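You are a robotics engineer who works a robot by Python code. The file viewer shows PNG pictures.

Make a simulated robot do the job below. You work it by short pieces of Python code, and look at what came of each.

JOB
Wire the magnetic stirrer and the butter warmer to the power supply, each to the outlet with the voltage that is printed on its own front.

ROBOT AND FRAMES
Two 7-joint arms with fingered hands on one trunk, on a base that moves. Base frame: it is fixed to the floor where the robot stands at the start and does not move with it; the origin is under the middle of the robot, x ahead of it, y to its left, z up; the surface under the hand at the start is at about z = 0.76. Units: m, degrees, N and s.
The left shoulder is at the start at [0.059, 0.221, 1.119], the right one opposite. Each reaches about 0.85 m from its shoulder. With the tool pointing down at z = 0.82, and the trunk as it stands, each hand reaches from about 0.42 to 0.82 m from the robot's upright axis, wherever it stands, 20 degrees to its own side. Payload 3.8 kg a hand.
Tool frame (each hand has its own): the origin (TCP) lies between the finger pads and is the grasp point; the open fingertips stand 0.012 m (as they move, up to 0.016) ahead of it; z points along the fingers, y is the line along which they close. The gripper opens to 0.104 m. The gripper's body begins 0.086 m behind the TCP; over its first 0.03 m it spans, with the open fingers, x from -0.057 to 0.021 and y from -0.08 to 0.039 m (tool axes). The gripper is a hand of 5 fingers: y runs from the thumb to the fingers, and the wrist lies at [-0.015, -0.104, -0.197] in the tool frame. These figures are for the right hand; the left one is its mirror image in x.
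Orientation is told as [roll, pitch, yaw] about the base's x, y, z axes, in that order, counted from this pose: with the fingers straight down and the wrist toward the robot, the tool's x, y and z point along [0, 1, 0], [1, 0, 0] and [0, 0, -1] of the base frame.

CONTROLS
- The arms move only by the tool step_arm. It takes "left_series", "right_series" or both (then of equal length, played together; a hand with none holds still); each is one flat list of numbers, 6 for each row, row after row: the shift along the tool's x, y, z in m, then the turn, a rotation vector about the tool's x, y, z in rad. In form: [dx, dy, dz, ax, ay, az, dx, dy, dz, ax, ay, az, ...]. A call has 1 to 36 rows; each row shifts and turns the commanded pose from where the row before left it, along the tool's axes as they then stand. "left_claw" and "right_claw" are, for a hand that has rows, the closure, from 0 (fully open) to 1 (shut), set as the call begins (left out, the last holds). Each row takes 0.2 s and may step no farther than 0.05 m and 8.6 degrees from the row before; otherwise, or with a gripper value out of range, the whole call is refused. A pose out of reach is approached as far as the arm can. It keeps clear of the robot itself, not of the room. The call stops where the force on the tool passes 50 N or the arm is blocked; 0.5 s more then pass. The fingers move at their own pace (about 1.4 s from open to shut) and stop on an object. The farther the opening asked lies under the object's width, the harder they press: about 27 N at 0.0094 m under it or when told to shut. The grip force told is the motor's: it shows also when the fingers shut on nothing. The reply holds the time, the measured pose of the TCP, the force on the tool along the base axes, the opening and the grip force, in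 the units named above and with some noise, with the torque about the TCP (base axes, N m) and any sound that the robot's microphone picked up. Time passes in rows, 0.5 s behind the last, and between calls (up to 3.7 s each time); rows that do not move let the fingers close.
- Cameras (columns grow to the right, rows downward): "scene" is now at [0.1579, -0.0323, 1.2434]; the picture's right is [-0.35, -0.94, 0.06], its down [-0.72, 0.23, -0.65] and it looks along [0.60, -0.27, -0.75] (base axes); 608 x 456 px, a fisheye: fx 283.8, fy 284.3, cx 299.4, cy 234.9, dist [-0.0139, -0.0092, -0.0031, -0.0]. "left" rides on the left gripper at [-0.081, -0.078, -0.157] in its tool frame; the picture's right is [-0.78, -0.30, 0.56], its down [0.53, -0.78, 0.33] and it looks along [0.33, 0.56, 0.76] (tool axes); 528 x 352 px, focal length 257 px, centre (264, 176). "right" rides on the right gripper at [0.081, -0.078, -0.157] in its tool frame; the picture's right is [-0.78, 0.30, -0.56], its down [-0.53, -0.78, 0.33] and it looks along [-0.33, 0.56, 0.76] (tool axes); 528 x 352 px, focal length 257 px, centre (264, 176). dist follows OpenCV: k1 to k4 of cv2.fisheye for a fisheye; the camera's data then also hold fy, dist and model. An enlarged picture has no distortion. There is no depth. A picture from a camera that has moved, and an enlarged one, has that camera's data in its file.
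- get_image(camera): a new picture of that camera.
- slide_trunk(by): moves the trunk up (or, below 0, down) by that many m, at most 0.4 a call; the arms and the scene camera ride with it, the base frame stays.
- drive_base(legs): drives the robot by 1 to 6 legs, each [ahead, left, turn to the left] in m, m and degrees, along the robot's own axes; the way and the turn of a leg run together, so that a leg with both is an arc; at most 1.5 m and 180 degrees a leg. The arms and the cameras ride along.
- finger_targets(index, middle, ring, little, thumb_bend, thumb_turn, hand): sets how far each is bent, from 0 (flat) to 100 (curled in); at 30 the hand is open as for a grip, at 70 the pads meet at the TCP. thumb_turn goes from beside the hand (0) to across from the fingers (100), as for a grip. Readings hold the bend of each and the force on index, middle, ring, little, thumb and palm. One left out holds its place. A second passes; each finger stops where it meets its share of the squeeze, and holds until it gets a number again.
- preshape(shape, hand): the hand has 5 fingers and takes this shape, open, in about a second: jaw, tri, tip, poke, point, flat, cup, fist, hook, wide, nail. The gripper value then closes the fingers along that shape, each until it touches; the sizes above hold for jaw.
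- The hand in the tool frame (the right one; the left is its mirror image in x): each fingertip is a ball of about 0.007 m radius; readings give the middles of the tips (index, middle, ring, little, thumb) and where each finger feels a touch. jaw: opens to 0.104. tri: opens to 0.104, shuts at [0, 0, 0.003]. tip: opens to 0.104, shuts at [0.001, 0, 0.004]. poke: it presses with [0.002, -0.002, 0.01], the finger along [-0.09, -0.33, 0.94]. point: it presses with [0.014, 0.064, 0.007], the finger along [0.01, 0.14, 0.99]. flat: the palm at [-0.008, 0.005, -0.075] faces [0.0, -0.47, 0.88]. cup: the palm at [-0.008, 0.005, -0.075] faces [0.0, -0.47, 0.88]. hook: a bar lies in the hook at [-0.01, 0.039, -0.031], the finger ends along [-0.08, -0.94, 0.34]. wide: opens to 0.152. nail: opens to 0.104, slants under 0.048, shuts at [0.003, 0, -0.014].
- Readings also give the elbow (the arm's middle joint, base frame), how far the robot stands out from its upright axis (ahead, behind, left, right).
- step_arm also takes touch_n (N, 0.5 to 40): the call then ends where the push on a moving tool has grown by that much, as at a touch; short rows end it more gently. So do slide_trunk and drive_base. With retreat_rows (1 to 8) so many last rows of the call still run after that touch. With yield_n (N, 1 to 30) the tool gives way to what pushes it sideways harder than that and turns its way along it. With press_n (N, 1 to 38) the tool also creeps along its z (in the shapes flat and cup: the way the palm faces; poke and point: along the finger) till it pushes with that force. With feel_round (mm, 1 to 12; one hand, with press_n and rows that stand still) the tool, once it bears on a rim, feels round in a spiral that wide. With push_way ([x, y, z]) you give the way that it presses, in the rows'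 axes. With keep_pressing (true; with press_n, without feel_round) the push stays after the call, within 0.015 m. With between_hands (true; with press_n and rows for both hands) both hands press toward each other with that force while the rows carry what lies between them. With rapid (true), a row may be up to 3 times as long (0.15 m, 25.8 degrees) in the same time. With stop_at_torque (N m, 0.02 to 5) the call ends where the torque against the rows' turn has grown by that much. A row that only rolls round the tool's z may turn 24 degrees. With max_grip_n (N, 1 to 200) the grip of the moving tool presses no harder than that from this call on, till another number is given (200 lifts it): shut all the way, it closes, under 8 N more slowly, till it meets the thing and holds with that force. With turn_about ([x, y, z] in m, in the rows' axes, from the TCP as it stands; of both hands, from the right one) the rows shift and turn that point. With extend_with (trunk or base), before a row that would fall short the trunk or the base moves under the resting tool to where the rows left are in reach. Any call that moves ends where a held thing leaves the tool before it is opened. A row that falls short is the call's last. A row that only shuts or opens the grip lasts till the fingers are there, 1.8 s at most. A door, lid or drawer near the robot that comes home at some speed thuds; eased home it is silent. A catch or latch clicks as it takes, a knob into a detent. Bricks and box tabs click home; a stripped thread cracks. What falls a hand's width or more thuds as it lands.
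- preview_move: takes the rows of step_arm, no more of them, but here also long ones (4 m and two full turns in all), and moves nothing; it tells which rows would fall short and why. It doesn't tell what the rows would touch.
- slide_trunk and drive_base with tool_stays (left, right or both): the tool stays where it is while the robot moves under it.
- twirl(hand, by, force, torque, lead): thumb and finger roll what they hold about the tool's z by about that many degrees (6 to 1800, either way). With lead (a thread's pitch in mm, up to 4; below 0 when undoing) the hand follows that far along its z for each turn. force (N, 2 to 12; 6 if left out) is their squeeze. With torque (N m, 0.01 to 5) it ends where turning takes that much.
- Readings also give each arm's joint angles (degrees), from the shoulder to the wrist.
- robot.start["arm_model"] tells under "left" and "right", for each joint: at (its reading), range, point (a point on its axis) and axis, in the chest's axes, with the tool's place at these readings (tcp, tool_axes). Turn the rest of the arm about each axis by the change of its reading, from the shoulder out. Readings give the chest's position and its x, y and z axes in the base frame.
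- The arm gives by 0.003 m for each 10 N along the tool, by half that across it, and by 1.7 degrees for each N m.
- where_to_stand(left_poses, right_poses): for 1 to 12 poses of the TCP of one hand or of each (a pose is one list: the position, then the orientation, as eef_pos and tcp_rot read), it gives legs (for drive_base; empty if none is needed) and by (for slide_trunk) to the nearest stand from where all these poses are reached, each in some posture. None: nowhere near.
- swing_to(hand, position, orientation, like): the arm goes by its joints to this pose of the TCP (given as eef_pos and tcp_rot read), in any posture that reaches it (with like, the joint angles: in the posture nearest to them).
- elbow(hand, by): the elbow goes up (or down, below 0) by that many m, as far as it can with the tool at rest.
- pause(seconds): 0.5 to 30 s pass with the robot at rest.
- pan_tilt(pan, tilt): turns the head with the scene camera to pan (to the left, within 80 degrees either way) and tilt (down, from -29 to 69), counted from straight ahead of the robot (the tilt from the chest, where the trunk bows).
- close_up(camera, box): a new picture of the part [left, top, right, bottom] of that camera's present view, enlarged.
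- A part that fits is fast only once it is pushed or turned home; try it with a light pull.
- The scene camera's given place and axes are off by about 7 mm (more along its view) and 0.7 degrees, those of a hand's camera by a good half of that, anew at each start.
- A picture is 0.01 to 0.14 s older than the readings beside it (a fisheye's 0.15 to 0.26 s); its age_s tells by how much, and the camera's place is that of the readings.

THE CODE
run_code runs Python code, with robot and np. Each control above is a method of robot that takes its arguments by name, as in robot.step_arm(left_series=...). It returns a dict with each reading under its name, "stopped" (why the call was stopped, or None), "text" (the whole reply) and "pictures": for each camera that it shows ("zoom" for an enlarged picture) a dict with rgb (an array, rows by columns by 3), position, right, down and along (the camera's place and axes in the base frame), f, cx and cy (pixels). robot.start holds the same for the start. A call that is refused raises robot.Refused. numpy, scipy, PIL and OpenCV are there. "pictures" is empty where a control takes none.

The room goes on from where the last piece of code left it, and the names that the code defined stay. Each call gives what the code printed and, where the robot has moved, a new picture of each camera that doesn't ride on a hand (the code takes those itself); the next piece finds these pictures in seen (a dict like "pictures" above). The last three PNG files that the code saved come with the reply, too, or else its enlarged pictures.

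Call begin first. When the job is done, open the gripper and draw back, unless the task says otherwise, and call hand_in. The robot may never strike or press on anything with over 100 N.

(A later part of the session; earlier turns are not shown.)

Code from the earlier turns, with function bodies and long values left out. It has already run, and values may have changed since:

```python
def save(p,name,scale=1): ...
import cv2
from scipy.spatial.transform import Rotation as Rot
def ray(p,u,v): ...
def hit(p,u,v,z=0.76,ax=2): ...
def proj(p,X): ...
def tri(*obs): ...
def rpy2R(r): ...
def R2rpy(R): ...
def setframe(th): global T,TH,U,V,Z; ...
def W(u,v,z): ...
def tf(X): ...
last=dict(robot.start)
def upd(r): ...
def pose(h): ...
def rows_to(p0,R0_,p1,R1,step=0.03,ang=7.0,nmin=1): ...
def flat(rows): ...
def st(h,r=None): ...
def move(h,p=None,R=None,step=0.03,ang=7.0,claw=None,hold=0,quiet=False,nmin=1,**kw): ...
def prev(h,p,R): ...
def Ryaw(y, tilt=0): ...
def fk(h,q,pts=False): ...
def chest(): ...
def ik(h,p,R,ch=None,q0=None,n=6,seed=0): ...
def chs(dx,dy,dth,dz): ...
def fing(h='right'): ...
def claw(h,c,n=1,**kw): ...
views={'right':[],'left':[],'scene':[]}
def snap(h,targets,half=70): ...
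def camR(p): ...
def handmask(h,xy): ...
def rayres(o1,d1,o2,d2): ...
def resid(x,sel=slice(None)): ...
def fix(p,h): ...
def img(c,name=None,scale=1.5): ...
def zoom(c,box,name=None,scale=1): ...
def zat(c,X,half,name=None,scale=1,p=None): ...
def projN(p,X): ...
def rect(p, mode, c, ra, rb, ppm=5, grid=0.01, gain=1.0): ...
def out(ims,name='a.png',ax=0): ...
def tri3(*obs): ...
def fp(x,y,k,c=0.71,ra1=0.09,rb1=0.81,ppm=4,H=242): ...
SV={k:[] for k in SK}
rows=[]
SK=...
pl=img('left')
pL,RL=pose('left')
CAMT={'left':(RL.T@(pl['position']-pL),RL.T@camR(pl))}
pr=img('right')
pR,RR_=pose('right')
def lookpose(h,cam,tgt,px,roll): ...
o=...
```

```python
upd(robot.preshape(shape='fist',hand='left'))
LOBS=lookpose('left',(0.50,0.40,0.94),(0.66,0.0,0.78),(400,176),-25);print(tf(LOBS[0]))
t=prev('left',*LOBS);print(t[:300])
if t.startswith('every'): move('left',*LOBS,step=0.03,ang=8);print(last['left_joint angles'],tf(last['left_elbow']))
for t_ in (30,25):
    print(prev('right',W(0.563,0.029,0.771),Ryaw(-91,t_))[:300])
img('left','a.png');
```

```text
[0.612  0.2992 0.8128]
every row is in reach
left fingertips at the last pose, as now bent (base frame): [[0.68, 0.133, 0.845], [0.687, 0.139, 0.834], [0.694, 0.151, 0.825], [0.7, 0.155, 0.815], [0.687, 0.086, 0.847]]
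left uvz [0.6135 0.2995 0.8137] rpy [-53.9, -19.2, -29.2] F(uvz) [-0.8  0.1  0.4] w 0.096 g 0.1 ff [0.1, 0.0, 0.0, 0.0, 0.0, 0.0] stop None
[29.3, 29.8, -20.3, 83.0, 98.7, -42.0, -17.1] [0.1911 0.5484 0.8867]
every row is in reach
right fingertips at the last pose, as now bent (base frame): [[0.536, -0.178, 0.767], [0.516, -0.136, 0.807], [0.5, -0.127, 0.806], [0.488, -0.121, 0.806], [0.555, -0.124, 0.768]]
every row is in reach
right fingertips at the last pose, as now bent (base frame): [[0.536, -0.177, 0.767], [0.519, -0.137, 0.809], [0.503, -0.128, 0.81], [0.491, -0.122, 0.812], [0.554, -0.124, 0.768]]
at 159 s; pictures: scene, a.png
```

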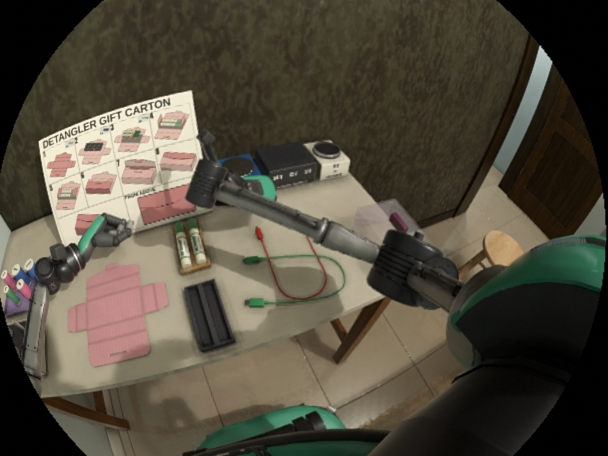

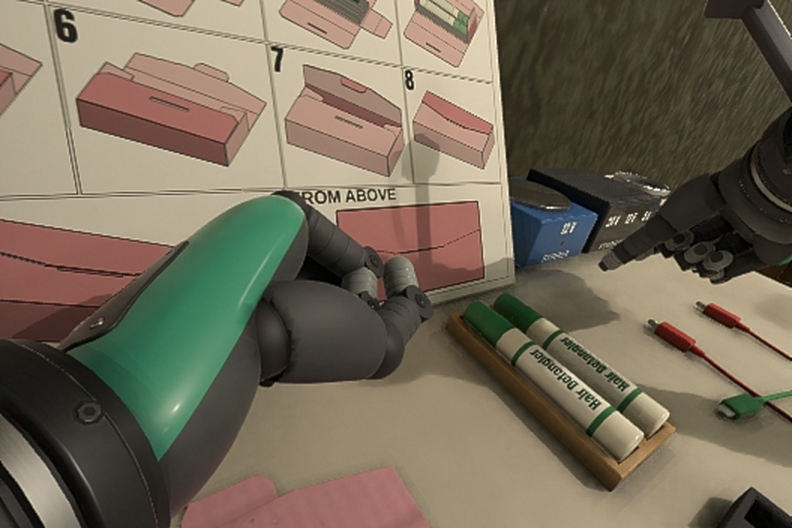

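```python
LOBS=lookpose('left',(0.50,0.40,0.965),(0.64,0.0,0.78),(390,176),-25)
move('left',*LOBS,step=0.02)
move('right',W(0.555,0.029,0.805),Ryaw(-91,27),step=0.02,claw=0.7,hold=1);print(last['right_joint angles'],tf(last['right_elbow']));fing()
P=W(0.566,0.029,0.766)
zr=zat('right',P,40);zl=zat('left',P,30);zs=zat('scene',P,19)
a=out([zr['rgb'],zl['rgb'],cv2.resize(zs['rgb'],(352,352))],None,ax=1)
b=out([rect(p,'top',0.772,(0.005,0.055),(0.535,0.595),ppm=8,grid=0.005,gain=1.3) for p in (zr,zl,zs)],None,ax=1)
out([a,b]);
```

```text
left uvz [0.6007 0.2951 0.8307] rpy [-51.5, -17.4, -33.6] F(uvz) [1.  0.3 0. ] w 0.096 g 0.2 ff [0.0, 0.0, 0.0, 0.0, 0.0, 0.0] stop None
right uvz [0.5561 0.0299 0.8039] rpy [27.1, 0.2, -109.6] F(uvz) [0.4 0.  0.7] w 0.0304 g 0.0 ff [0.1, 0.0, 0.1, 0.1, 0.1, 0.1] stop None
[68.1, 32.0, -78.4, 102.1, 24.7, -115.0, 159.1] [ 0.3032 -0.1543  0.987 ]
tip w 0.0304 bend [57.0, 93.0, 95.0, 96.0, 59.0, 100.0]
   [[0.0001, 0.0234, 0.0042], [-0.0094, -0.0033, -0.0473], [-0.0254, -0.0065, -0.0557], [-0.037, -0.0082, -0.0611], [-0.0001, -0.023, 0.0033]]
at 162 s; pictures: scene, a.png
```

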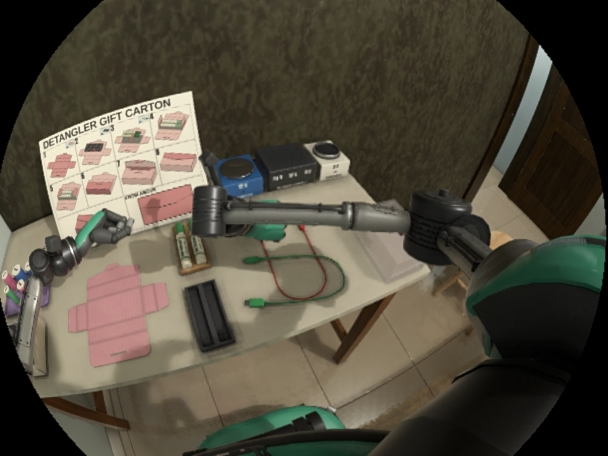

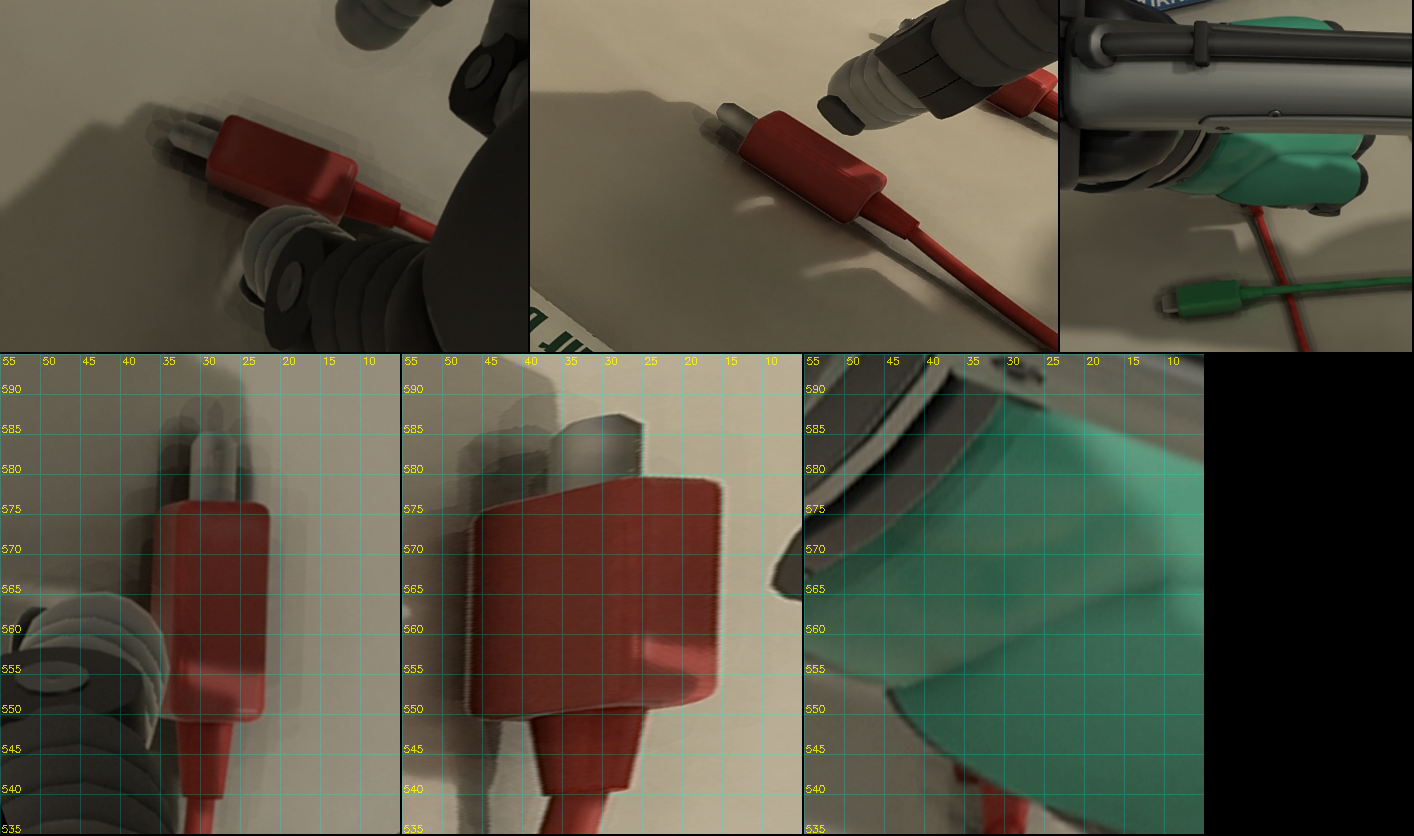

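```python
RG=Ryaw(-91.5,27)
def settle(h,p,R,tol=0.0005,n=3,**kw):
    for i in range(n):
        p0,R0_=pose(h)
        if np.linalg.norm(p-p0)<tol and np.degrees(Rot.from_matrix(R0_.T@R).magnitude())<0.35: break
        r=move(h,p,R,step=0.01,hold=1,quiet=True,**kw)
        if r['stopped']: break
    st(h)
move('right',W(0.560,0.0283,0.785),RG,step=0.01,hold=1)
settle('right',W(0.560,0.0283,0.785),RG)
r=move('right',W(0.560,0.0283,0.768),RG,step=0.002,touch_n=2.5)
upd(robot.pause(seconds=0.6));st('right');fing();print(last['right_joint angles'])
P=W(0.563,0.029,0.769)
out([zat('right',P,40)['rgb'],zat('left',P,30)['rgb']],ax=1);
```

```text
right uvz [0.5583 0.0293 0.7868] rpy [26.9, -0.4, -110.1] F(uvz) [-0.4 -0.3  0.2] w 0.0304 g 0.2 ff [0.1, 0.1, 0.0, 0.1, 0.0, 0.0] stop None
right uvz [0.5585 0.0275 0.7863] rpy [27.1, 0.0, -110.0] F(uvz) [-0.4 -0.8 -0.7] w 0.0304 g 0.1 ff [0.1, 0.1, 0.0, 0.0, 0.0, 0.0] stop None
right uvz [0.5614 0.029  0.7726] rpy [27.1, 0.1, -110.0] F(uvz) [ 0.3 -0.9  0.9] w 0.0309 g 0.1 ff [0.0, 0.0, 0.0, 0.1, 1.0, 0.1] stop stopped in row 9 (right hand): the force on the tool changed by as much as was asked; the commanded pose now lies on the row's line, as far along as the tool got
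right uvz [0.5615 0.0292 0.7726] rpy [27.1, 0.0, -110.0] F(uvz) [-0.3 -0.5  1.2] w 0.0309 g 0.1 ff [0.0, 0.0, 0.0, 0.0, 0.8, 0.0] stop None
tip w 0.0309 bend [57.0, 93.0, 95.0, 96.0, 58.0, 100.0]
   [[0.0001, 0.0234, 0.0042], [-0.0094, -0.0033, -0.0473], [-0.0254, -0.0065, -0.0557], [-0.037, -0.0082, -0.0611], [-0.0001, -0.023, 0.0033]]
[65.5, 30.7, -79.1, 97.8, 22.4, -111.5, 159.7]
at 167 s; pictures: scene, a.png
```

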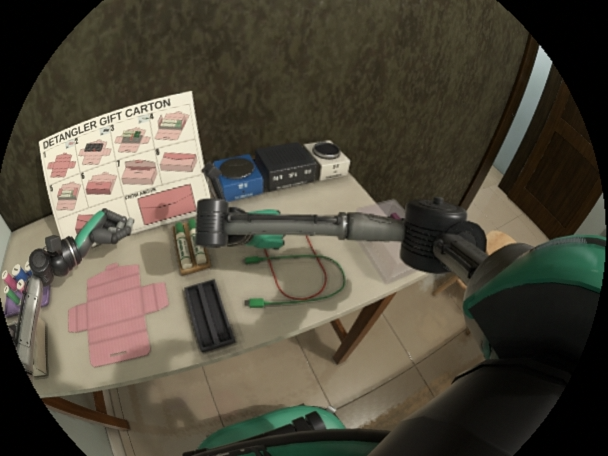

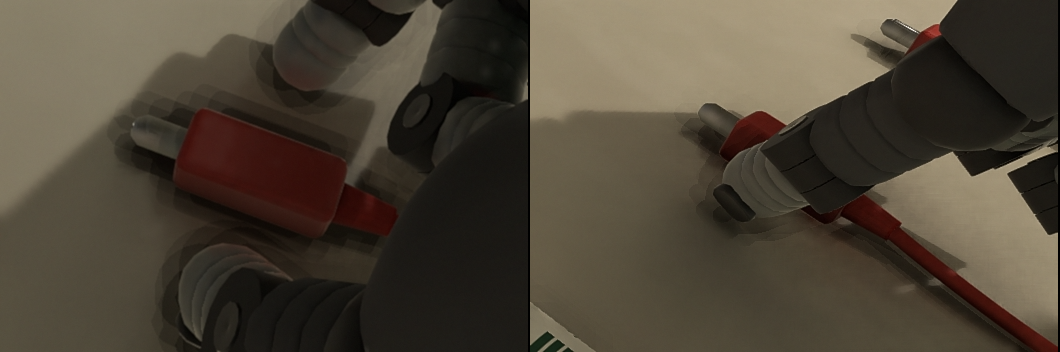

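```python
move('right',pose('right')[0]+[0,0,0.0005]-0.0007*U,quiet=True)
claw('right',1.0,n=5,max_grip_n=25);st('right');fing()
move('right',pose('right')[0]+[0,0,0.017],RG,step=0.005,hold=2);fing()
P=pose('right')[0]+0.008*U
zr=zat('right',P,40);zl=zat('left',P,30)
out([zr['rgb'],zl['rgb']],ax=1);
```

```text
right uvz [0.5606 0.028  0.7731] rpy [26.9, 0.0, -110.2] F(uvz) [-0.5  1.1 -0.1] w 0.0051 g 25.3 ff [24.1, 0.0, 0.1, 0.1, 24.1, 0.0] stop None
tip w 0.0051 bend [68.0, 99.0, 100.0, 100.0, 66.0, 100.0]
   [[0.0016, 0.0085, 0.0044], [-0.0087, -0.004, -0.0555], [-0.0253, -0.007, -0.0639], [-0.0374, -0.0061, -0.0686], [-0.0015, -0.0115, 0.003]]
right uvz [0.5602 0.0291 0.7911] rpy [27.0, -0.1, -110.2] F(uvz) [ 0.5  0.7 -0.2] w 0.0 g 0.1 ff [0.1, 0.1, 0.1, 0.1, 0.1, 0.0] stop stopped in row 6 (right hand): the held thing left the tool; the commanded pose is now the measured one
tip w 0.0 bend [74.0, 93.0, 95.0, 97.0, 80.0, 100.0]
   [[0.0043, -0.0088, 0.0003], [-0.0089, -0.004, -0.0488], [-0.0252, -0.0074, -0.0556], [-0.0357, -0.008, -0.0618], [-0.0065, 0.0037, -0.0012]]
at 173 s; pictures: scene, a.png
```

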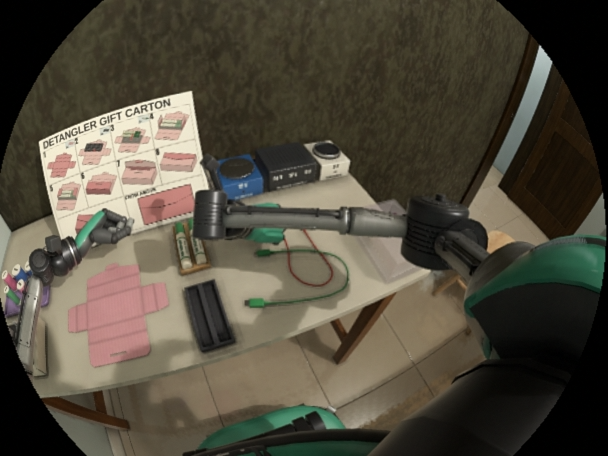

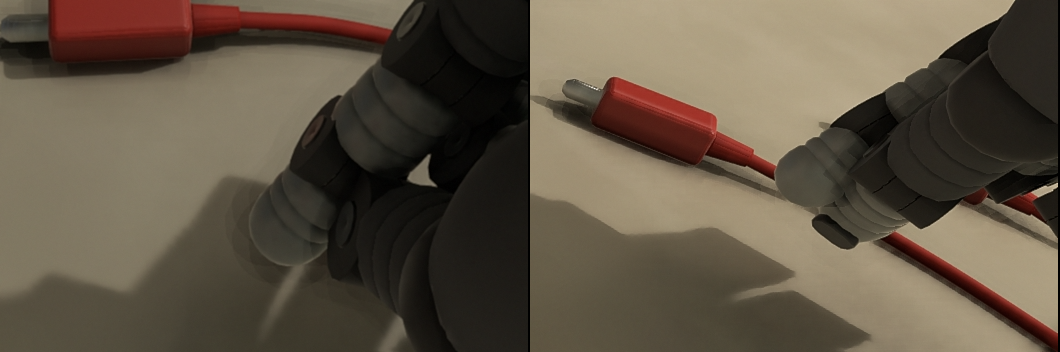

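```python
claw('right',0.6,n=3);fing()
move('right',W(0.60,-0.16,0.90),Ryaw(-60,27),step=0.03)
sp=img('scene');zs=zat('scene',W(0.52,-0.02,0.765),60,p=sp)
out([zs['rgb'],rect(zs,'top',0.768,(-0.16,0.14),(0.34,0.70),ppm=1.7,gain=1.2,grid=0.02)],ax=1);
```

```text
tip w 0.0405 bend [54.0, 93.0, 95.0, 96.0, 55.0, 100.0]
   [[0.0002, 0.0273, 0.0036], [-0.0088, -0.0033, -0.0471], [-0.0246, -0.0073, -0.0554], [-0.0357, -0.008, -0.0618], [0.0003, -0.0284, 0.0033]]
right uvz [ 0.6019 -0.1594  0.8996] rpy [27.1, 0.0, -78.2] F(uvz) [-0.9 -0.3 -0.3] w 0.0405 g 0.1 ff [0.1, 0.1, 0.0, 0.1, 0.0, 0.1] stop None
at 176 s; pictures: scene, a.png
```

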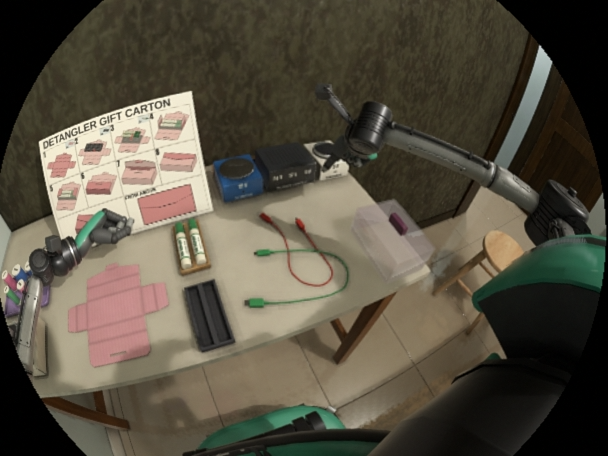

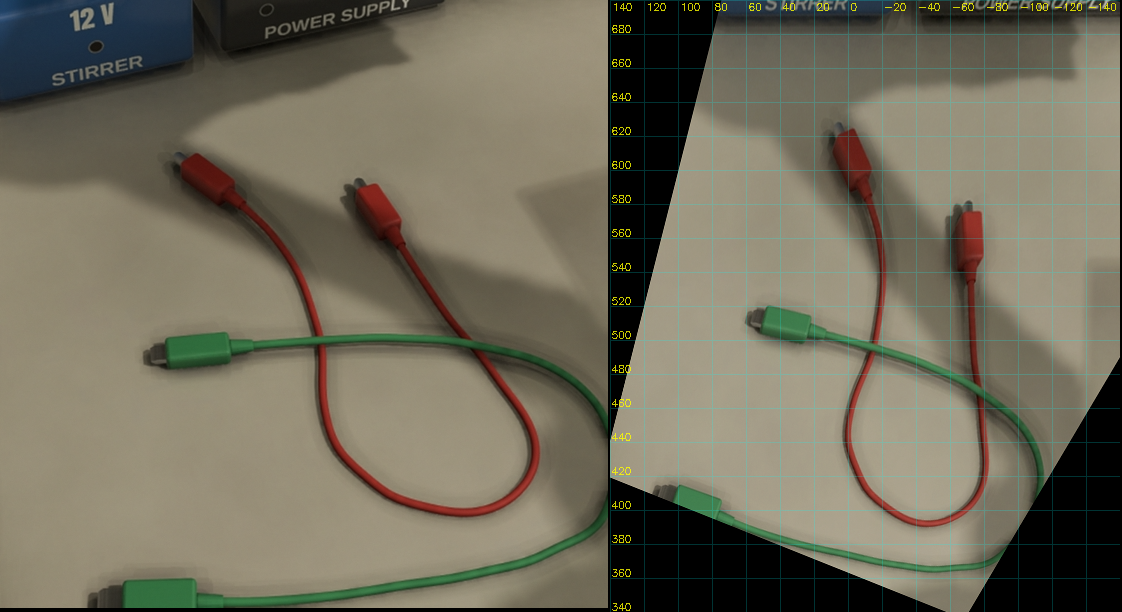

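```python
move('right',W(0.603,-0.004,0.805),Ryaw(-72,27),step=0.025,claw=0.7,hold=1);print(last['right_joint angles'],tf(last['right_elbow']))
P=W(0.608,-0.002,0.768)
zr=zat('right',P,40);zl=zat('left',P,30)
a=out([zr['rgb'],zl['rgb']],None,ax=1)
b=out([rect(p,'top',0.7735,(-0.03,0.025),(0.58,0.64),ppm=8,grid=0.005,gain=1.3) for p in (zr,zl)],None,ax=1)
out([a,b]);
```

```text
right uvz [ 0.6011 -0.0042  0.8039] rpy [27.0, 0.0, -90.7] F(uvz) [-0.7  0.7 -0.6] w 0.0314 g 0.0 ff [0.0, 0.0, 0.0, 0.1, 0.0, 0.0] stop None
[68.0, 42.9, -76.8, 104.2, 21.6, -94.9, 139.9] [ 0.2804 -0.2059  1.0026]
at 178 s; pictures: scene, a.png
```

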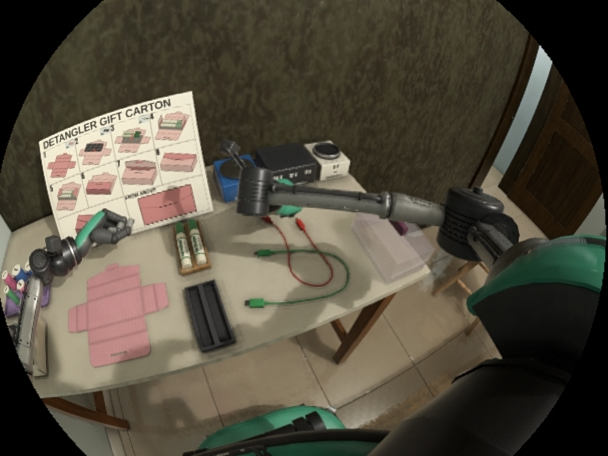

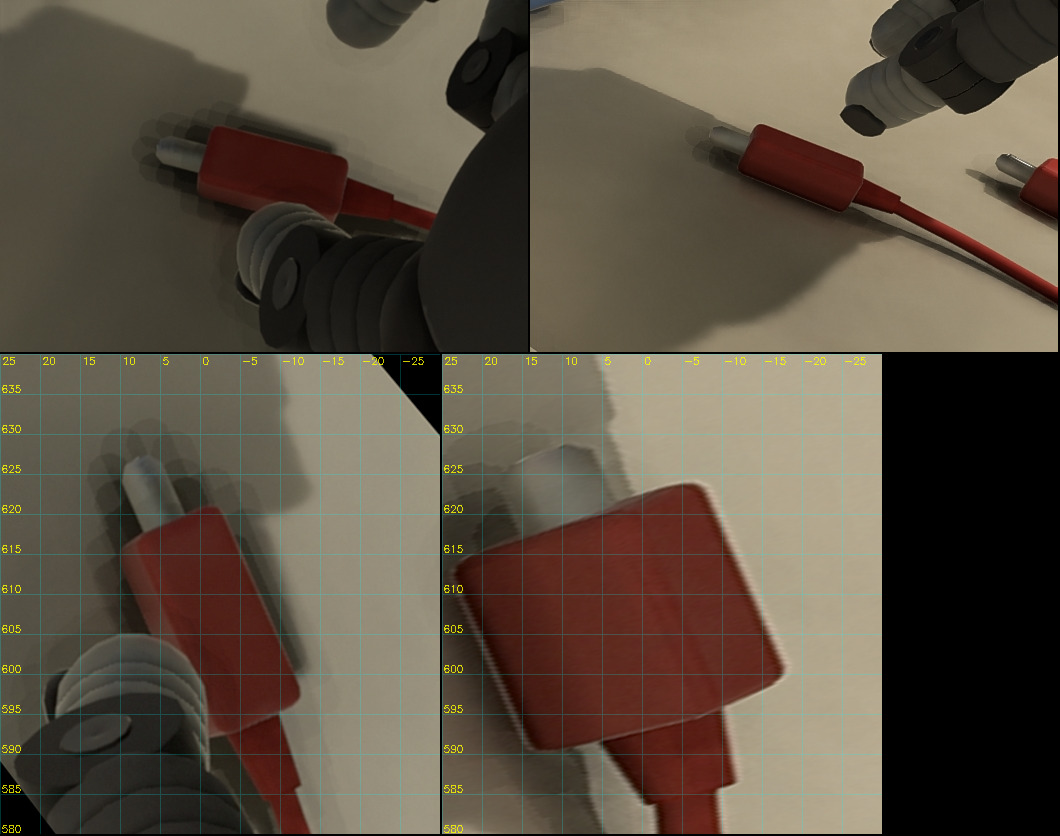

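```python
def dirv(y): return np.cos(np.radians(y))*U+np.sin(np.radians(y))*V
def pick(c,yaw,tilt=27,back=0.002,grip=11,op=0.7,zt=0.7732):
    R=Ryaw(-90+yaw,tilt);p=W(c[0],c[1],0.785)-back*dirv(yaw)
    move('right',p,R,step=0.01,hold=1,claw=op,quiet=True)
    q=p.copy();q[2]=zt+0.004
    move('right',q,R,step=0.003,hold=1,quiet=True,touch_n=4)
    q[2]=zt
    move('right',q,R,step=0.0015,hold=1,touch_n=3)
    return q,R
q,RG=pick((0.6065,-0.0013),24)
print('target',tf(q))
P=W(0.6065,-0.0013,0.769)
i1=zat('right',P,40)['rgb']
claw('right',1.0,n=5,max_grip_n=11);st('right');fing()
i2=zat('right',P,40)['rgb']
upd(robot.pause(seconds=1.5));fing()
out([i1,i2,zat('left',P,30)['rgb']],ax=1);
```

```text
right uvz [ 0.6047 -0.002   0.7733] rpy [27.0, -0.1, -84.5] F(uvz) [-0.1 -0.8  1. ] w 0.0314 g 0.0 ff [0.1, 0.0, 0.1, 0.1, 0.1, 0.0] stop None
target [ 0.6047 -0.0021  0.7732]
right uvz [ 0.6048 -0.0019  0.773 ] rpy [27.0, -0.1, -84.5] F(uvz) [0.1 0.3 0.1] w 0.0085 g 10.5 ff [10.0, 0.0, 0.0, 0.1, 10.0, 0.0] stop None
tip w 0.0085 bend [68.0, 99.0, 100.0, 100.0, 67.0, 100.0]
   [[0.002, 0.0109, 0.004], [-0.0078, -0.0027, -0.0556], [-0.0252, -0.0069, -0.0645], [-0.036, -0.0072, -0.0695], [-0.0004, -0.0113, 0.0029]]
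tip w 0.0086 bend [68.0, 100.0, 100.0, 100.0, 67.0, 100.0]
   [[0.002, 0.0109, 0.004], [-0.0079, -0.0014, -0.0573], [-0.0251, -0.0046, -0.0658], [-0.0368, -0.0052, -0.0711], [-0.0004, -0.0113, 0.0029]]
at 185 s; pictures: scene, a.png
```

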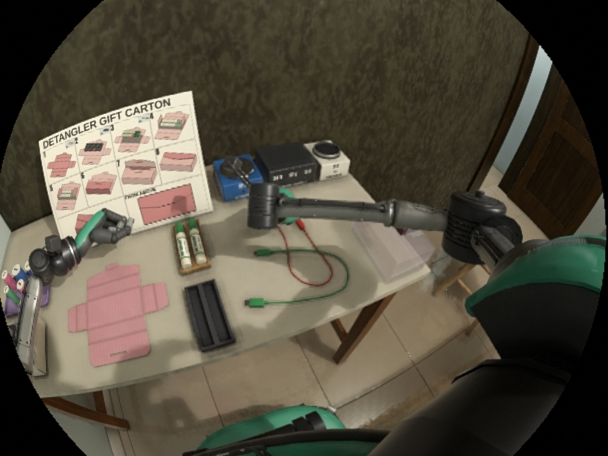

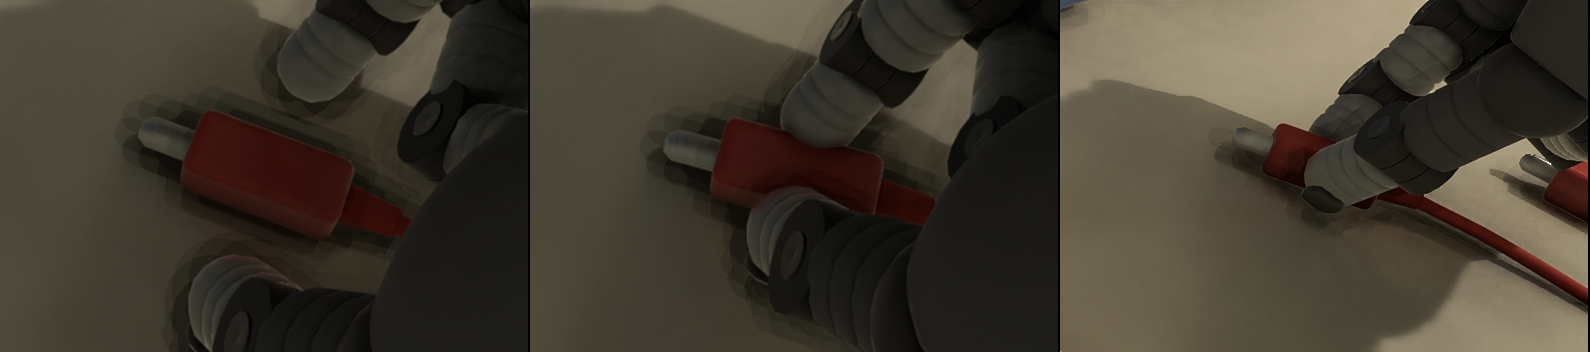

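```python
move('right',pose('right')[0]+[0,0,0.017],RG,step=0.004,hold=2);fing()
r=move('right',W(0.635,0.0247,0.791),Ryaw(-96,27),step=0.008,ang=4,hold=2);fing();print(last['right_joint angles'])
def two(P,half=40,name='a.png',span=0.03,zc=None,vc=None,ppm=8):
    zr=zat('right',W(*P),half);zl=zat('left',W(*P),30)
    a=out([zr['rgb'],zl['rgb']],None,ax=1)
    u0,v0,z0=np.round(P,3)
    b=out([rect(zr,'top',zc or z0,(v0-0.025,v0+0.025),(u0-span,u0+span),ppm=ppm,grid=0.005,gain=1.4),rect(zl,'side',vc or v0,(u0-span,u0+span),(z0-0.025,z0+0.025),ppm=ppm,grid=0.005,gain=1.4)],None,ax=1)
    out([a,b],name);return zr,zl
zr,zl=two((0.645,0.0247,0.786))
```

```text
right uvz [ 0.6037 -0.0033  0.7907] rpy [27.0, -0.1, -84.5] F(uvz) [-0.9 -0.1  0. ] w 0.0087 g 10.8 ff [9.8, 0.0, 0.1, 0.1, 9.8, 0.0] stop None
tip w 0.0087 bend [66.0, 100.0, 100.0, 100.0, 67.0, 100.0]
   [[0.0019, 0.0115, 0.005], [-0.0079, -0.0014, -0.0573], [-0.0251, -0.0046, -0.0658], [-0.0368, -0.0052, -0.0711], [0.0013, -0.0112, 0.0019]]
right uvz [0.6358 0.0246 0.7901] rpy [26.7, 0.5, -114.7] F(uvz) [ 0.2 -0.9 -0.8] w 0.0077 g 11.5 ff [9.8, 0.0, 0.1, 0.0, 9.7, 0.0] stop None
tip w 0.0077 bend [67.0, 100.0, 100.0, 100.0, 67.0, 100.0]
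   [[0.0008, 0.0099, 0.004], [-0.0079, -0.0014, -0.0573], [-0.0251, -0.0046, -0.0658], [-0.0368, -0.0052, -0.0711], [0.0, -0.0111, 0.0031]]
[69.7, 21.6, -74.1, 77.8, 22.0, -107.2, 152.5]
at 189 s; pictures: scene, a.png
```

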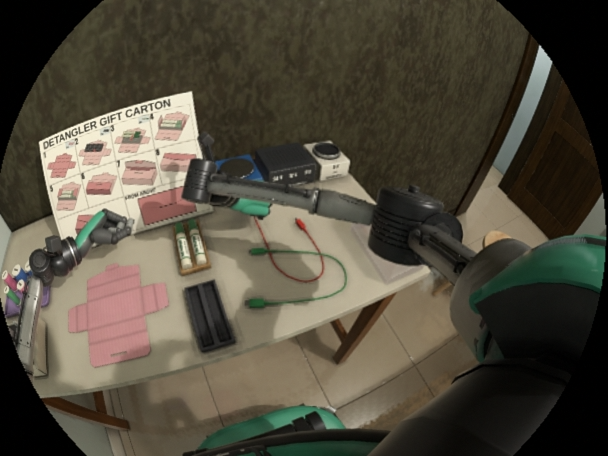

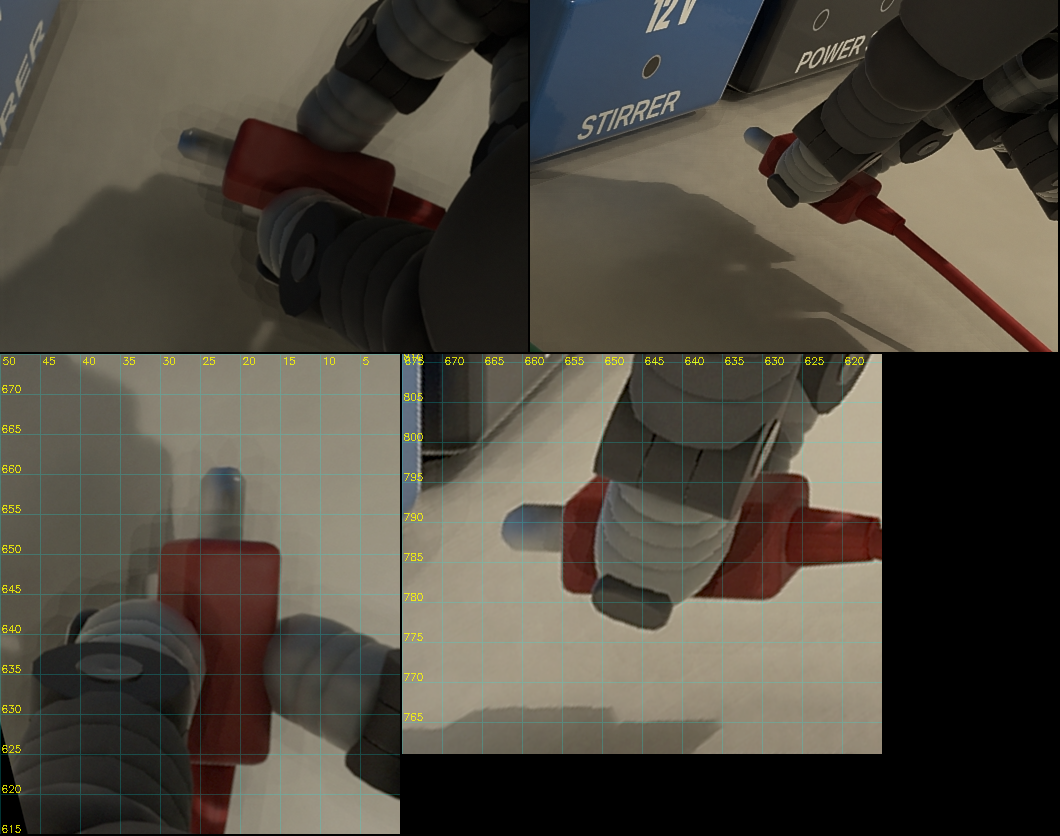

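```python
tip,e=tri3((zr,(0.661,0.0222,0.786)),(zl,(0.6625,0.0247,0.7893)));print(tip,e)
def settip(tip):
    global TIP
    p,R=pose('right');TIP=R.T@(W(*tip)-p);print('TIP',TIP)
def tipnow():
    p,R=pose('right');return tf(p+R@TIP)
def tipto(P,R=None,step=0.005,**kw):
    R=pose('right')[1] if R is None else R
    r=move('right',W(*P)-R@TIP,R,step=step,ang=3,hold=1,quiet=True,**kw);st('right');print('  tip',tipnow());return r
settip(tip)
RG=Ryaw(-93,26)
tipto(SK['stir']-[0.006,0,0],RG,touch_n=3)
def near(k,name='a.png'):
    s=SK[k];P=s-[0.008,0,0]
    zr=zat('right',W(*P),30);zl=zat('left',W(*P),30)
    a=out([zr['rgb'],zl['rgb']],None,ax=1)
    u0,v0,z0=np.round(P,3)
    b=out([rect(zr,'top',s[2],(v0-0.02,v0+0.02),(u0-0.028,u0+0.014),ppm=10,grid=0.005,gain=1.6),rect(zl,'side',s[1],(u0-0.035,u0+0.02),(z0-0.02,z0+0.02),ppm=10,grid=0.005,gain=1.6)],None,ax=1)
    out([a,b],name);return zr,zl
zr,zl=near('stir')
```

```text
[0.6616 0.024  0.7893] [1.1, 1.1]
TIP [ 0.0226 -0.0022  0.0123]
right uvz [0.6635 0.0232 0.7873] rpy [26.1, -0.5, -111.6] F(uvz) [-0.1 -0.7 -0.3] w 0.0077 g 11.7 ff [9.7, 0.0, 0.1, 0.1, 9.5, 0.1] stop None
  tip [0.6893 0.024  0.7862]
at 191 s; pictures: scene, a.png
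```

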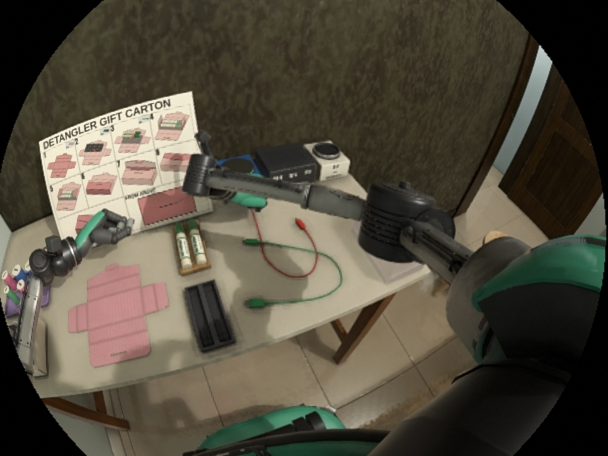

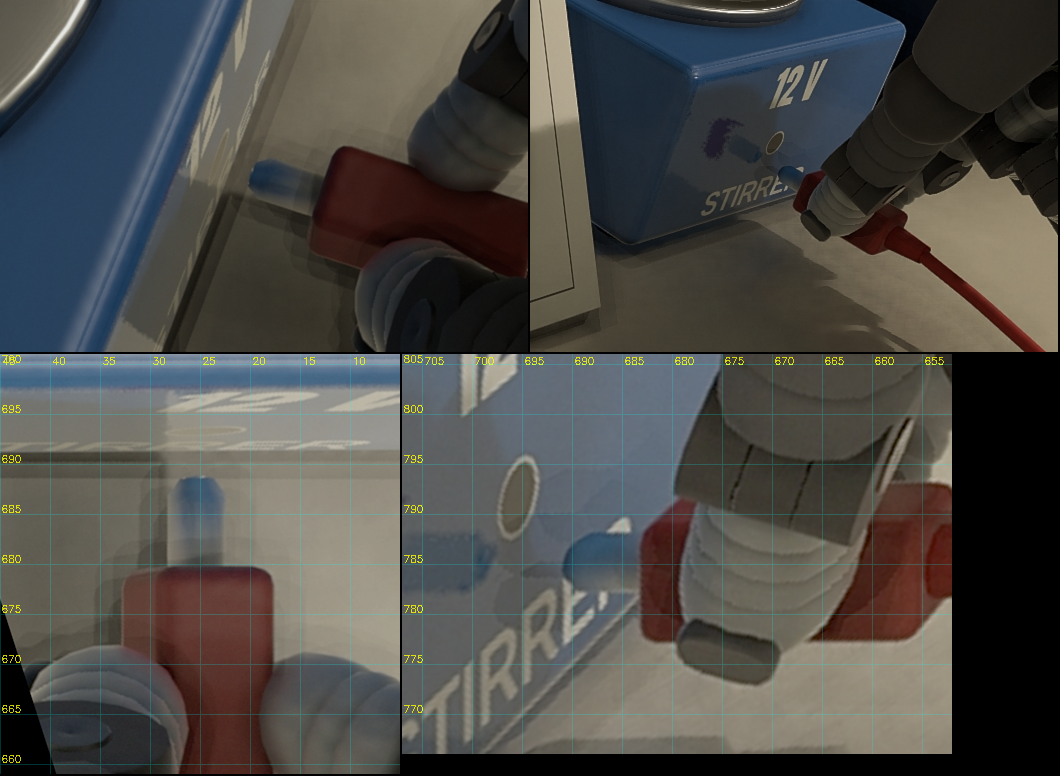

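```python
s_,e1=tri3((zr,(0.6932,0.0245,0.7856)),(zl,(0.6955,0.0247,0.7917)));t_,e2=tri3((zr,(0.6887,0.0252,0.7856)),(zl,(0.6903,0.0247,0.7852)))
print(s_,e1,t_,e2,s_-t_)
settip(t_);SK['stir']=s_
tipto(s_-[0.003,0,0],RG,touch_n=3)
zr,zl=near('stir');print(SK['stir'],last['robot x, y, heading'],last['chest position'])
```

```text
[0.6928 0.0282 0.7936] [0.7, 0.7] [0.6892 0.0256 0.7859] [0.6, 0.6] [0.0037 0.0026 0.0077]
TIP [ 0.0223 -0.0038  0.0125]
right uvz [0.6644 0.0261 0.7954] rpy [25.9, 0.3, -111.5] F(uvz) [-0.5  0.2  0.1] w 0.0077 g 11.0 ff [9.7, 0.0, 0.0, 0.0, 9.6, 0.0] stop None
  tip [0.69   0.0285 0.7939]
[0.6928 0.0282 0.7936] [0.0759, 0.1793, -18.6] [0.0982, 0.1738, 1.1289]
at 192 s; pictures: scene, a.png
```

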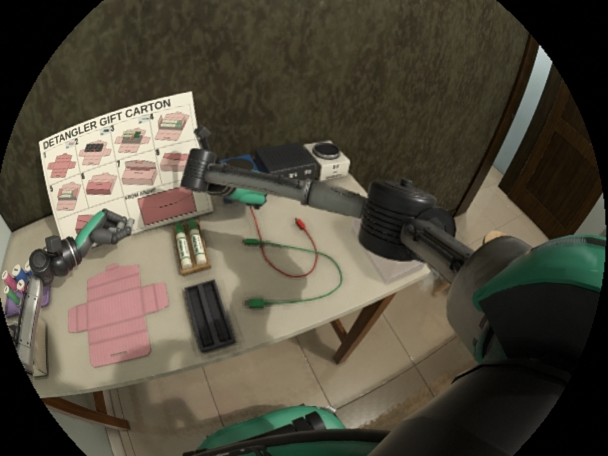

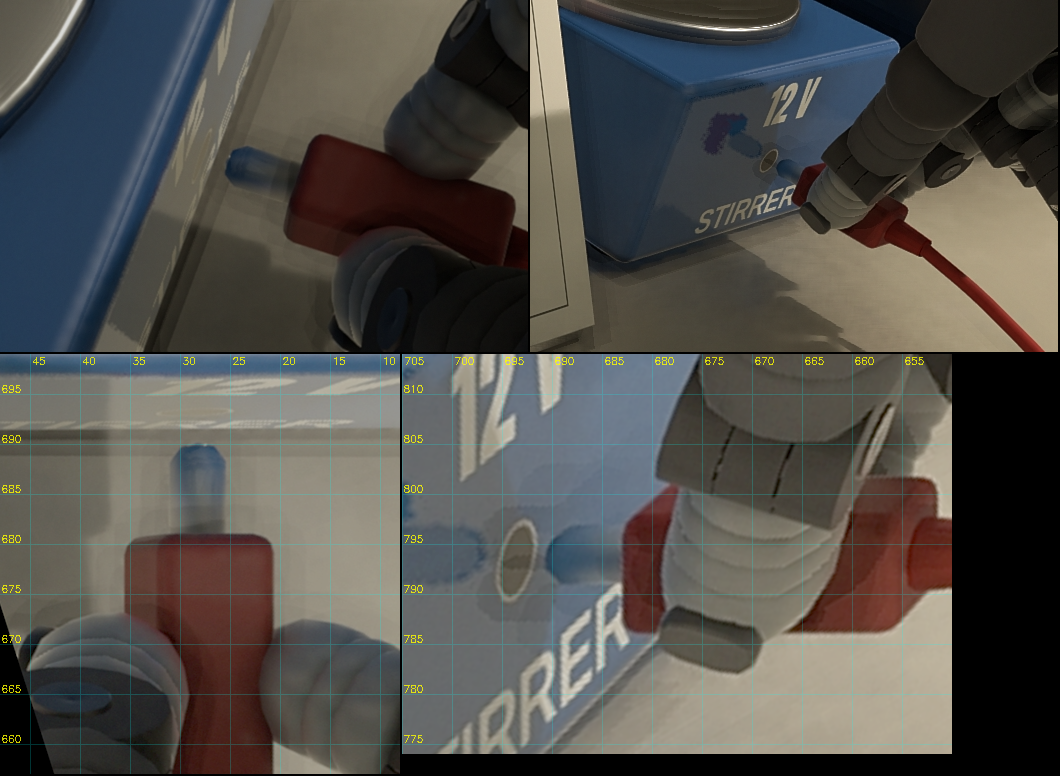

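```python
zl2=zat('left',W(0.695,-0.02,0.79),45)
old=[views['right'][0]['z'][0],views['right'][6]['z'][0],views['scene'][0]['z'][0]]
out([rect(p,'front',0.6935,(-0.13,0.09),(0.755,0.83),ppm=3.5,gain=1.4) for p in old+[zl2]]);
print(tf(zl2['position']),tf(zr['position']),[tf(p['position']) for p in SV['stir']])
```

```text
[0.4984 0.3998 0.9657] [0.6737 0.0997 0.9719] [array([ 0.5309, -0.0137,  0.984 ]), array([0.624 , 0.0983, 0.9848])]
at 192 s; pictures: a.png
```

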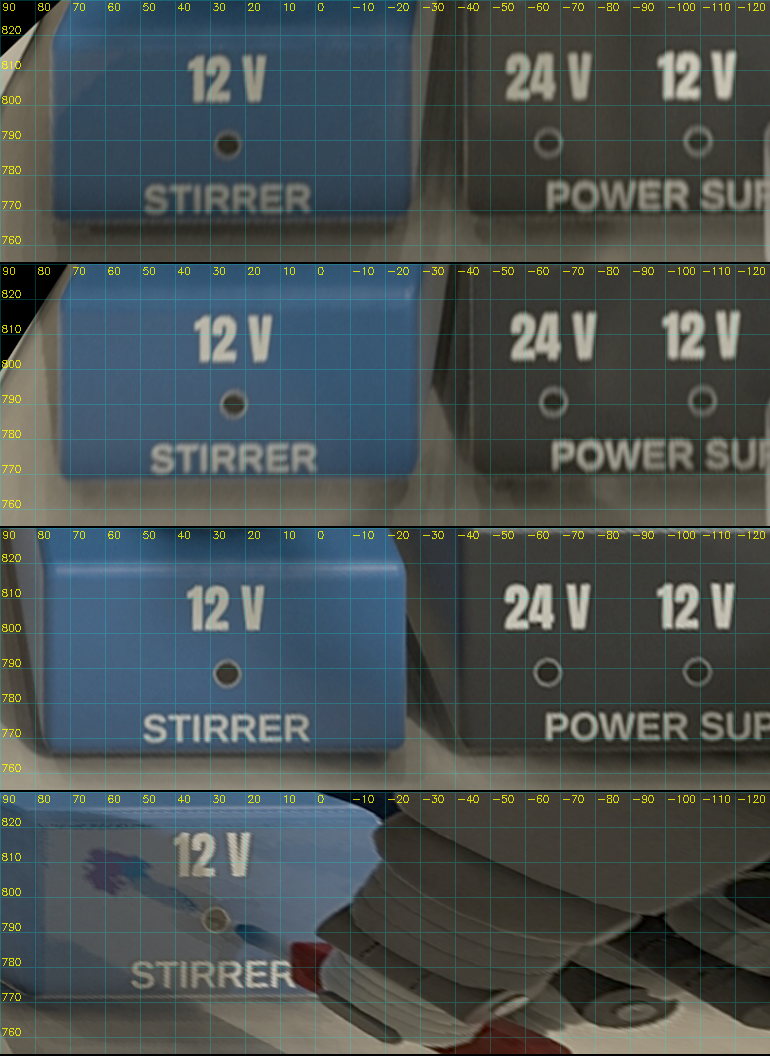

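```python
def adv(d,tn=7,step=0.0015,way=None):
    p,R=pose('right');w=U if way is None else way
    n=int(np.ceil(abs(d)/step));row=list(R.T@w*d/n)+[0,0,0]
    r=upd(robot.step_arm(right_series=flat([row]*n+[[0]*6]*2),touch_n=tn));st('right');print('  tip',tipnow(),[l for l in r['text'].split('\n') if 'sound' in l or 'hear' in l or 'click' in l]);return r
r=adv(0.013,7);fing()
zr,zl=near('stir')
```

```text
right uvz [0.6742 0.0264 0.7956] rpy [25.8, 0.2, -111.7] F(uvz) [-3.3 -0.3  0.4] w 0.0082 g 10.8 ff [10.5, 0.0, 0.1, 0.0, 10.0, 0.1] stop stopped in row 10 (right hand): the force on the tool changed by as much as was asked; the commanded pose now lies on the row's line, as far along as the tool got
  tip [0.6998 0.0287 0.7941] []
tip w 0.0082 bend [67.0, 100.0, 100.0, 100.0, 67.0, 100.0]
   [[0.0008, 0.0099, 0.004], [-0.0079, -0.0014, -0.0573], [-0.0251, -0.0046, -0.0658], [-0.0368, -0.0052, -0.0711], [0.0, -0.0111, 0.0031]]
at 195 s; pictures: scene, a.png
```

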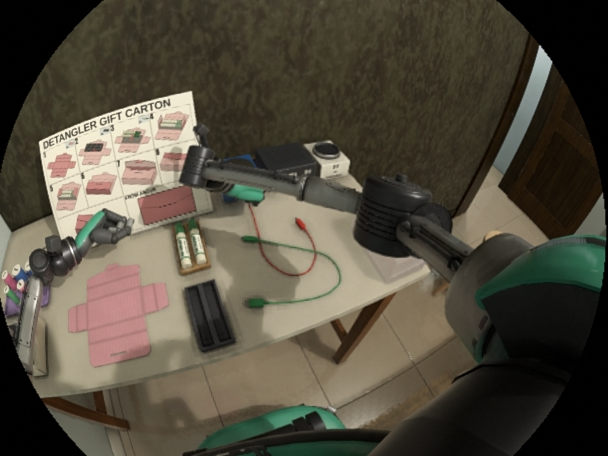

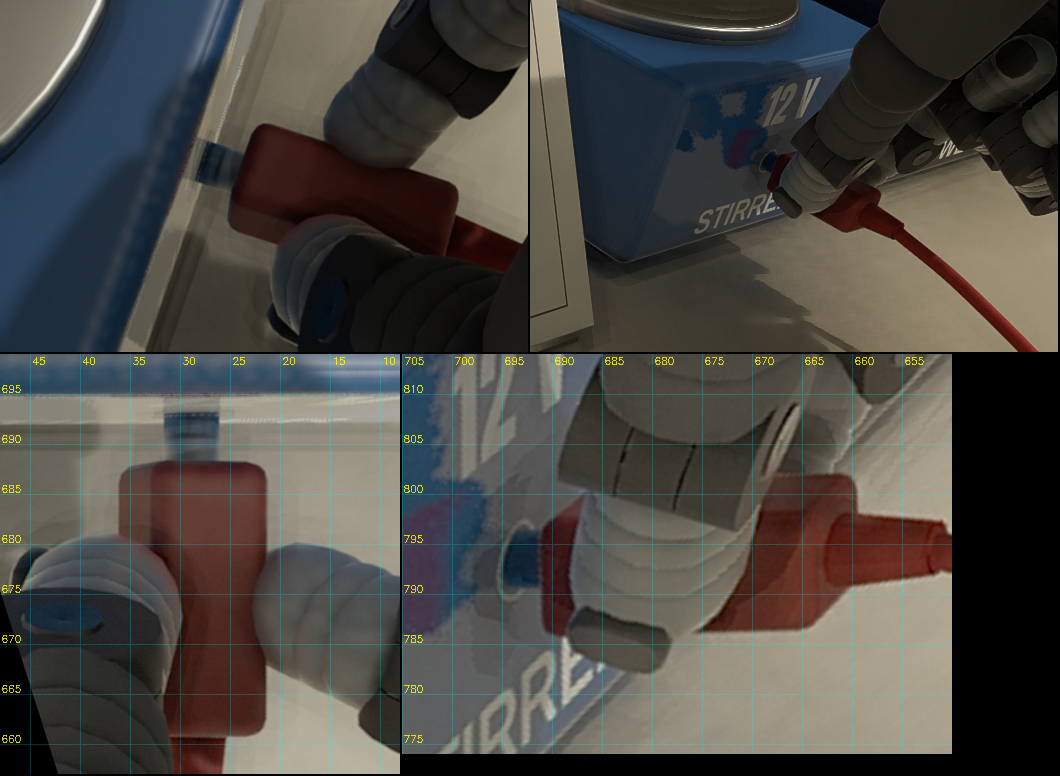

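```python
claw('right',1.0,n=3,max_grip_n=16);st('right');fing()
r=adv(0.008,9,step=0.001);fing();print(r['text'][-400:])
zr,zl=near('stir')
```

```text
right uvz [0.6746 0.0262 0.7957] rpy [25.6, 0.3, -111.6] F(uvz) [-3.1 -0.4 -0.1] w 0.0077 g 16.4 ff [15.1, 0.1, 0.0, 0.0, 14.9, 0.0] stop None
tip w 0.0077 bend [67.0, 100.0, 100.0, 100.0, 67.0, 100.0]
   [[0.0008, 0.0099, 0.004], [-0.0079, -0.0014, -0.0573], [-0.0251, -0.0046, -0.0658], [-0.0368, -0.0052, -0.0711], [0.0, -0.0111, 0.0031]]
right uvz [0.6762 0.027  0.7952] rpy [25.5, 0.1, -111.8] F(uvz) [-2.7 -0.5 -0.9] w 0.0071 g 16.1 ff [15.0, 0.0, 0.0, 0.0, 15.1, 0.0] stop stopped in row 8 (right hand): the force on the tool changed by as much as was asked; the commanded pose now lies on the row's line, as far along as the tool got
  tip [0.7018 0.0294 0.7935] ['heard: snap']
tip w 0.0071 bend [67.0, 100.0, 100.0, 100.0, 67.0, 100.0]
   [[0.0008, 0.0099, 0.004], [-0.0079, -0.0014, -0.0573], [-0.0251, -0.0046, -0.0658], [-0.0368, -0.0052, -0.0711], [0.0007, -0.0104, 0.0029]]
0.076, 0.1792, -18.5]
stands out: [0.671, 0.361, 0.444, 0.353]
chest position: [0.0979, 0.174, 1.1285]
chest axes: [[0.9344, -0.3135, -0.1693], [0.318, 0.9481, -0.0001], [0.1605, -0.0537, 0.9856]]
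head pan, tilt: [-24.9, 39.9]
heard: snap
stopped in row 8 (right hand): the force on the tool changed by as much as was asked; the commanded pose now lies on the row's line, as far along as the tool got
at 198 s; pictures: scene, a.png
```

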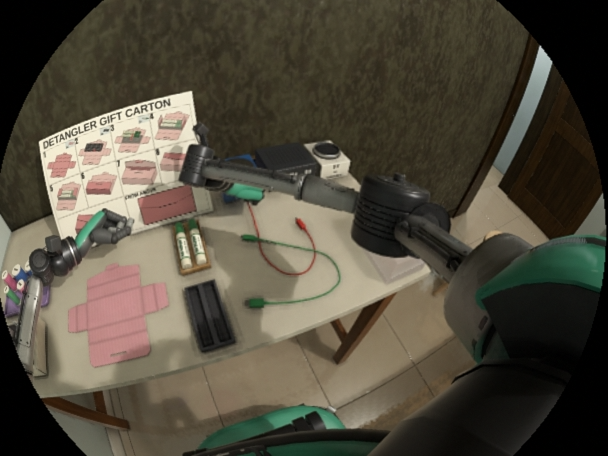

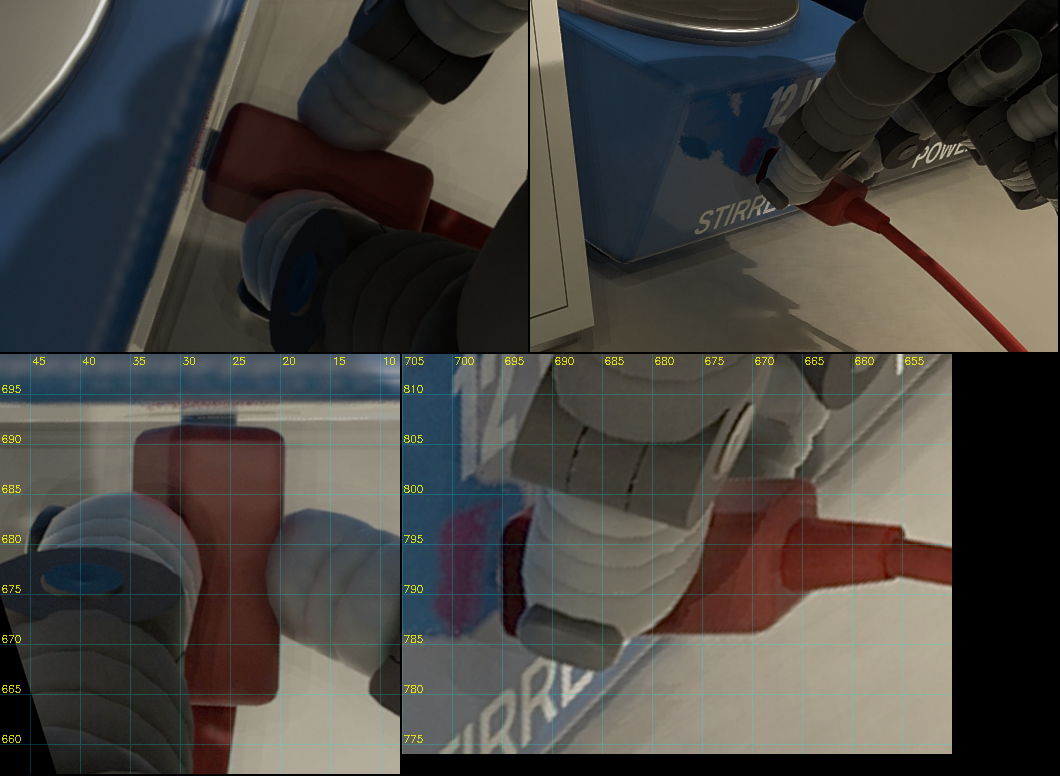

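```python
r=adv(0.005,9,step=0.001)
zr,zl=near('stir','a.png')
r=adv(-0.0025,4,step=0.0005)
upd(robot.pause(seconds=0.6));st('right')
zr,zl=near('stir','b.png')
```

```text
right uvz [0.6793 0.0264 0.7964] rpy [25.4, 0.1, -111.7] F(uvz) [-8.2  0.5  1.5] w 0.0072 g 16.0 ff [15.6, 0.1, 0.1, 0.0, 15.5, 0.0] stop None
  tip [0.705  0.0288 0.7947] []
right uvz [0.6773 0.0269 0.7958] rpy [25.5, 0.1, -111.7] F(uvz) [-4.7  1.3  0.3] w 0.0071 g 15.7 ff [15.2, 0.0, 0.0, 0.0, 15.3, 0.0] stop None
  tip [0.7029 0.0293 0.7941] []
right uvz [0.6773 0.0269 0.7958] rpy [25.5, 0.2, -111.7] F(uvz) [-4.5  0.2  0.8] w 0.0071 g 16.0 ff [15.0, 0.0, 0.1, 0.0, 15.3, 0.0] stop None
at 202 s; pictures: scene, a.png, b.png
```

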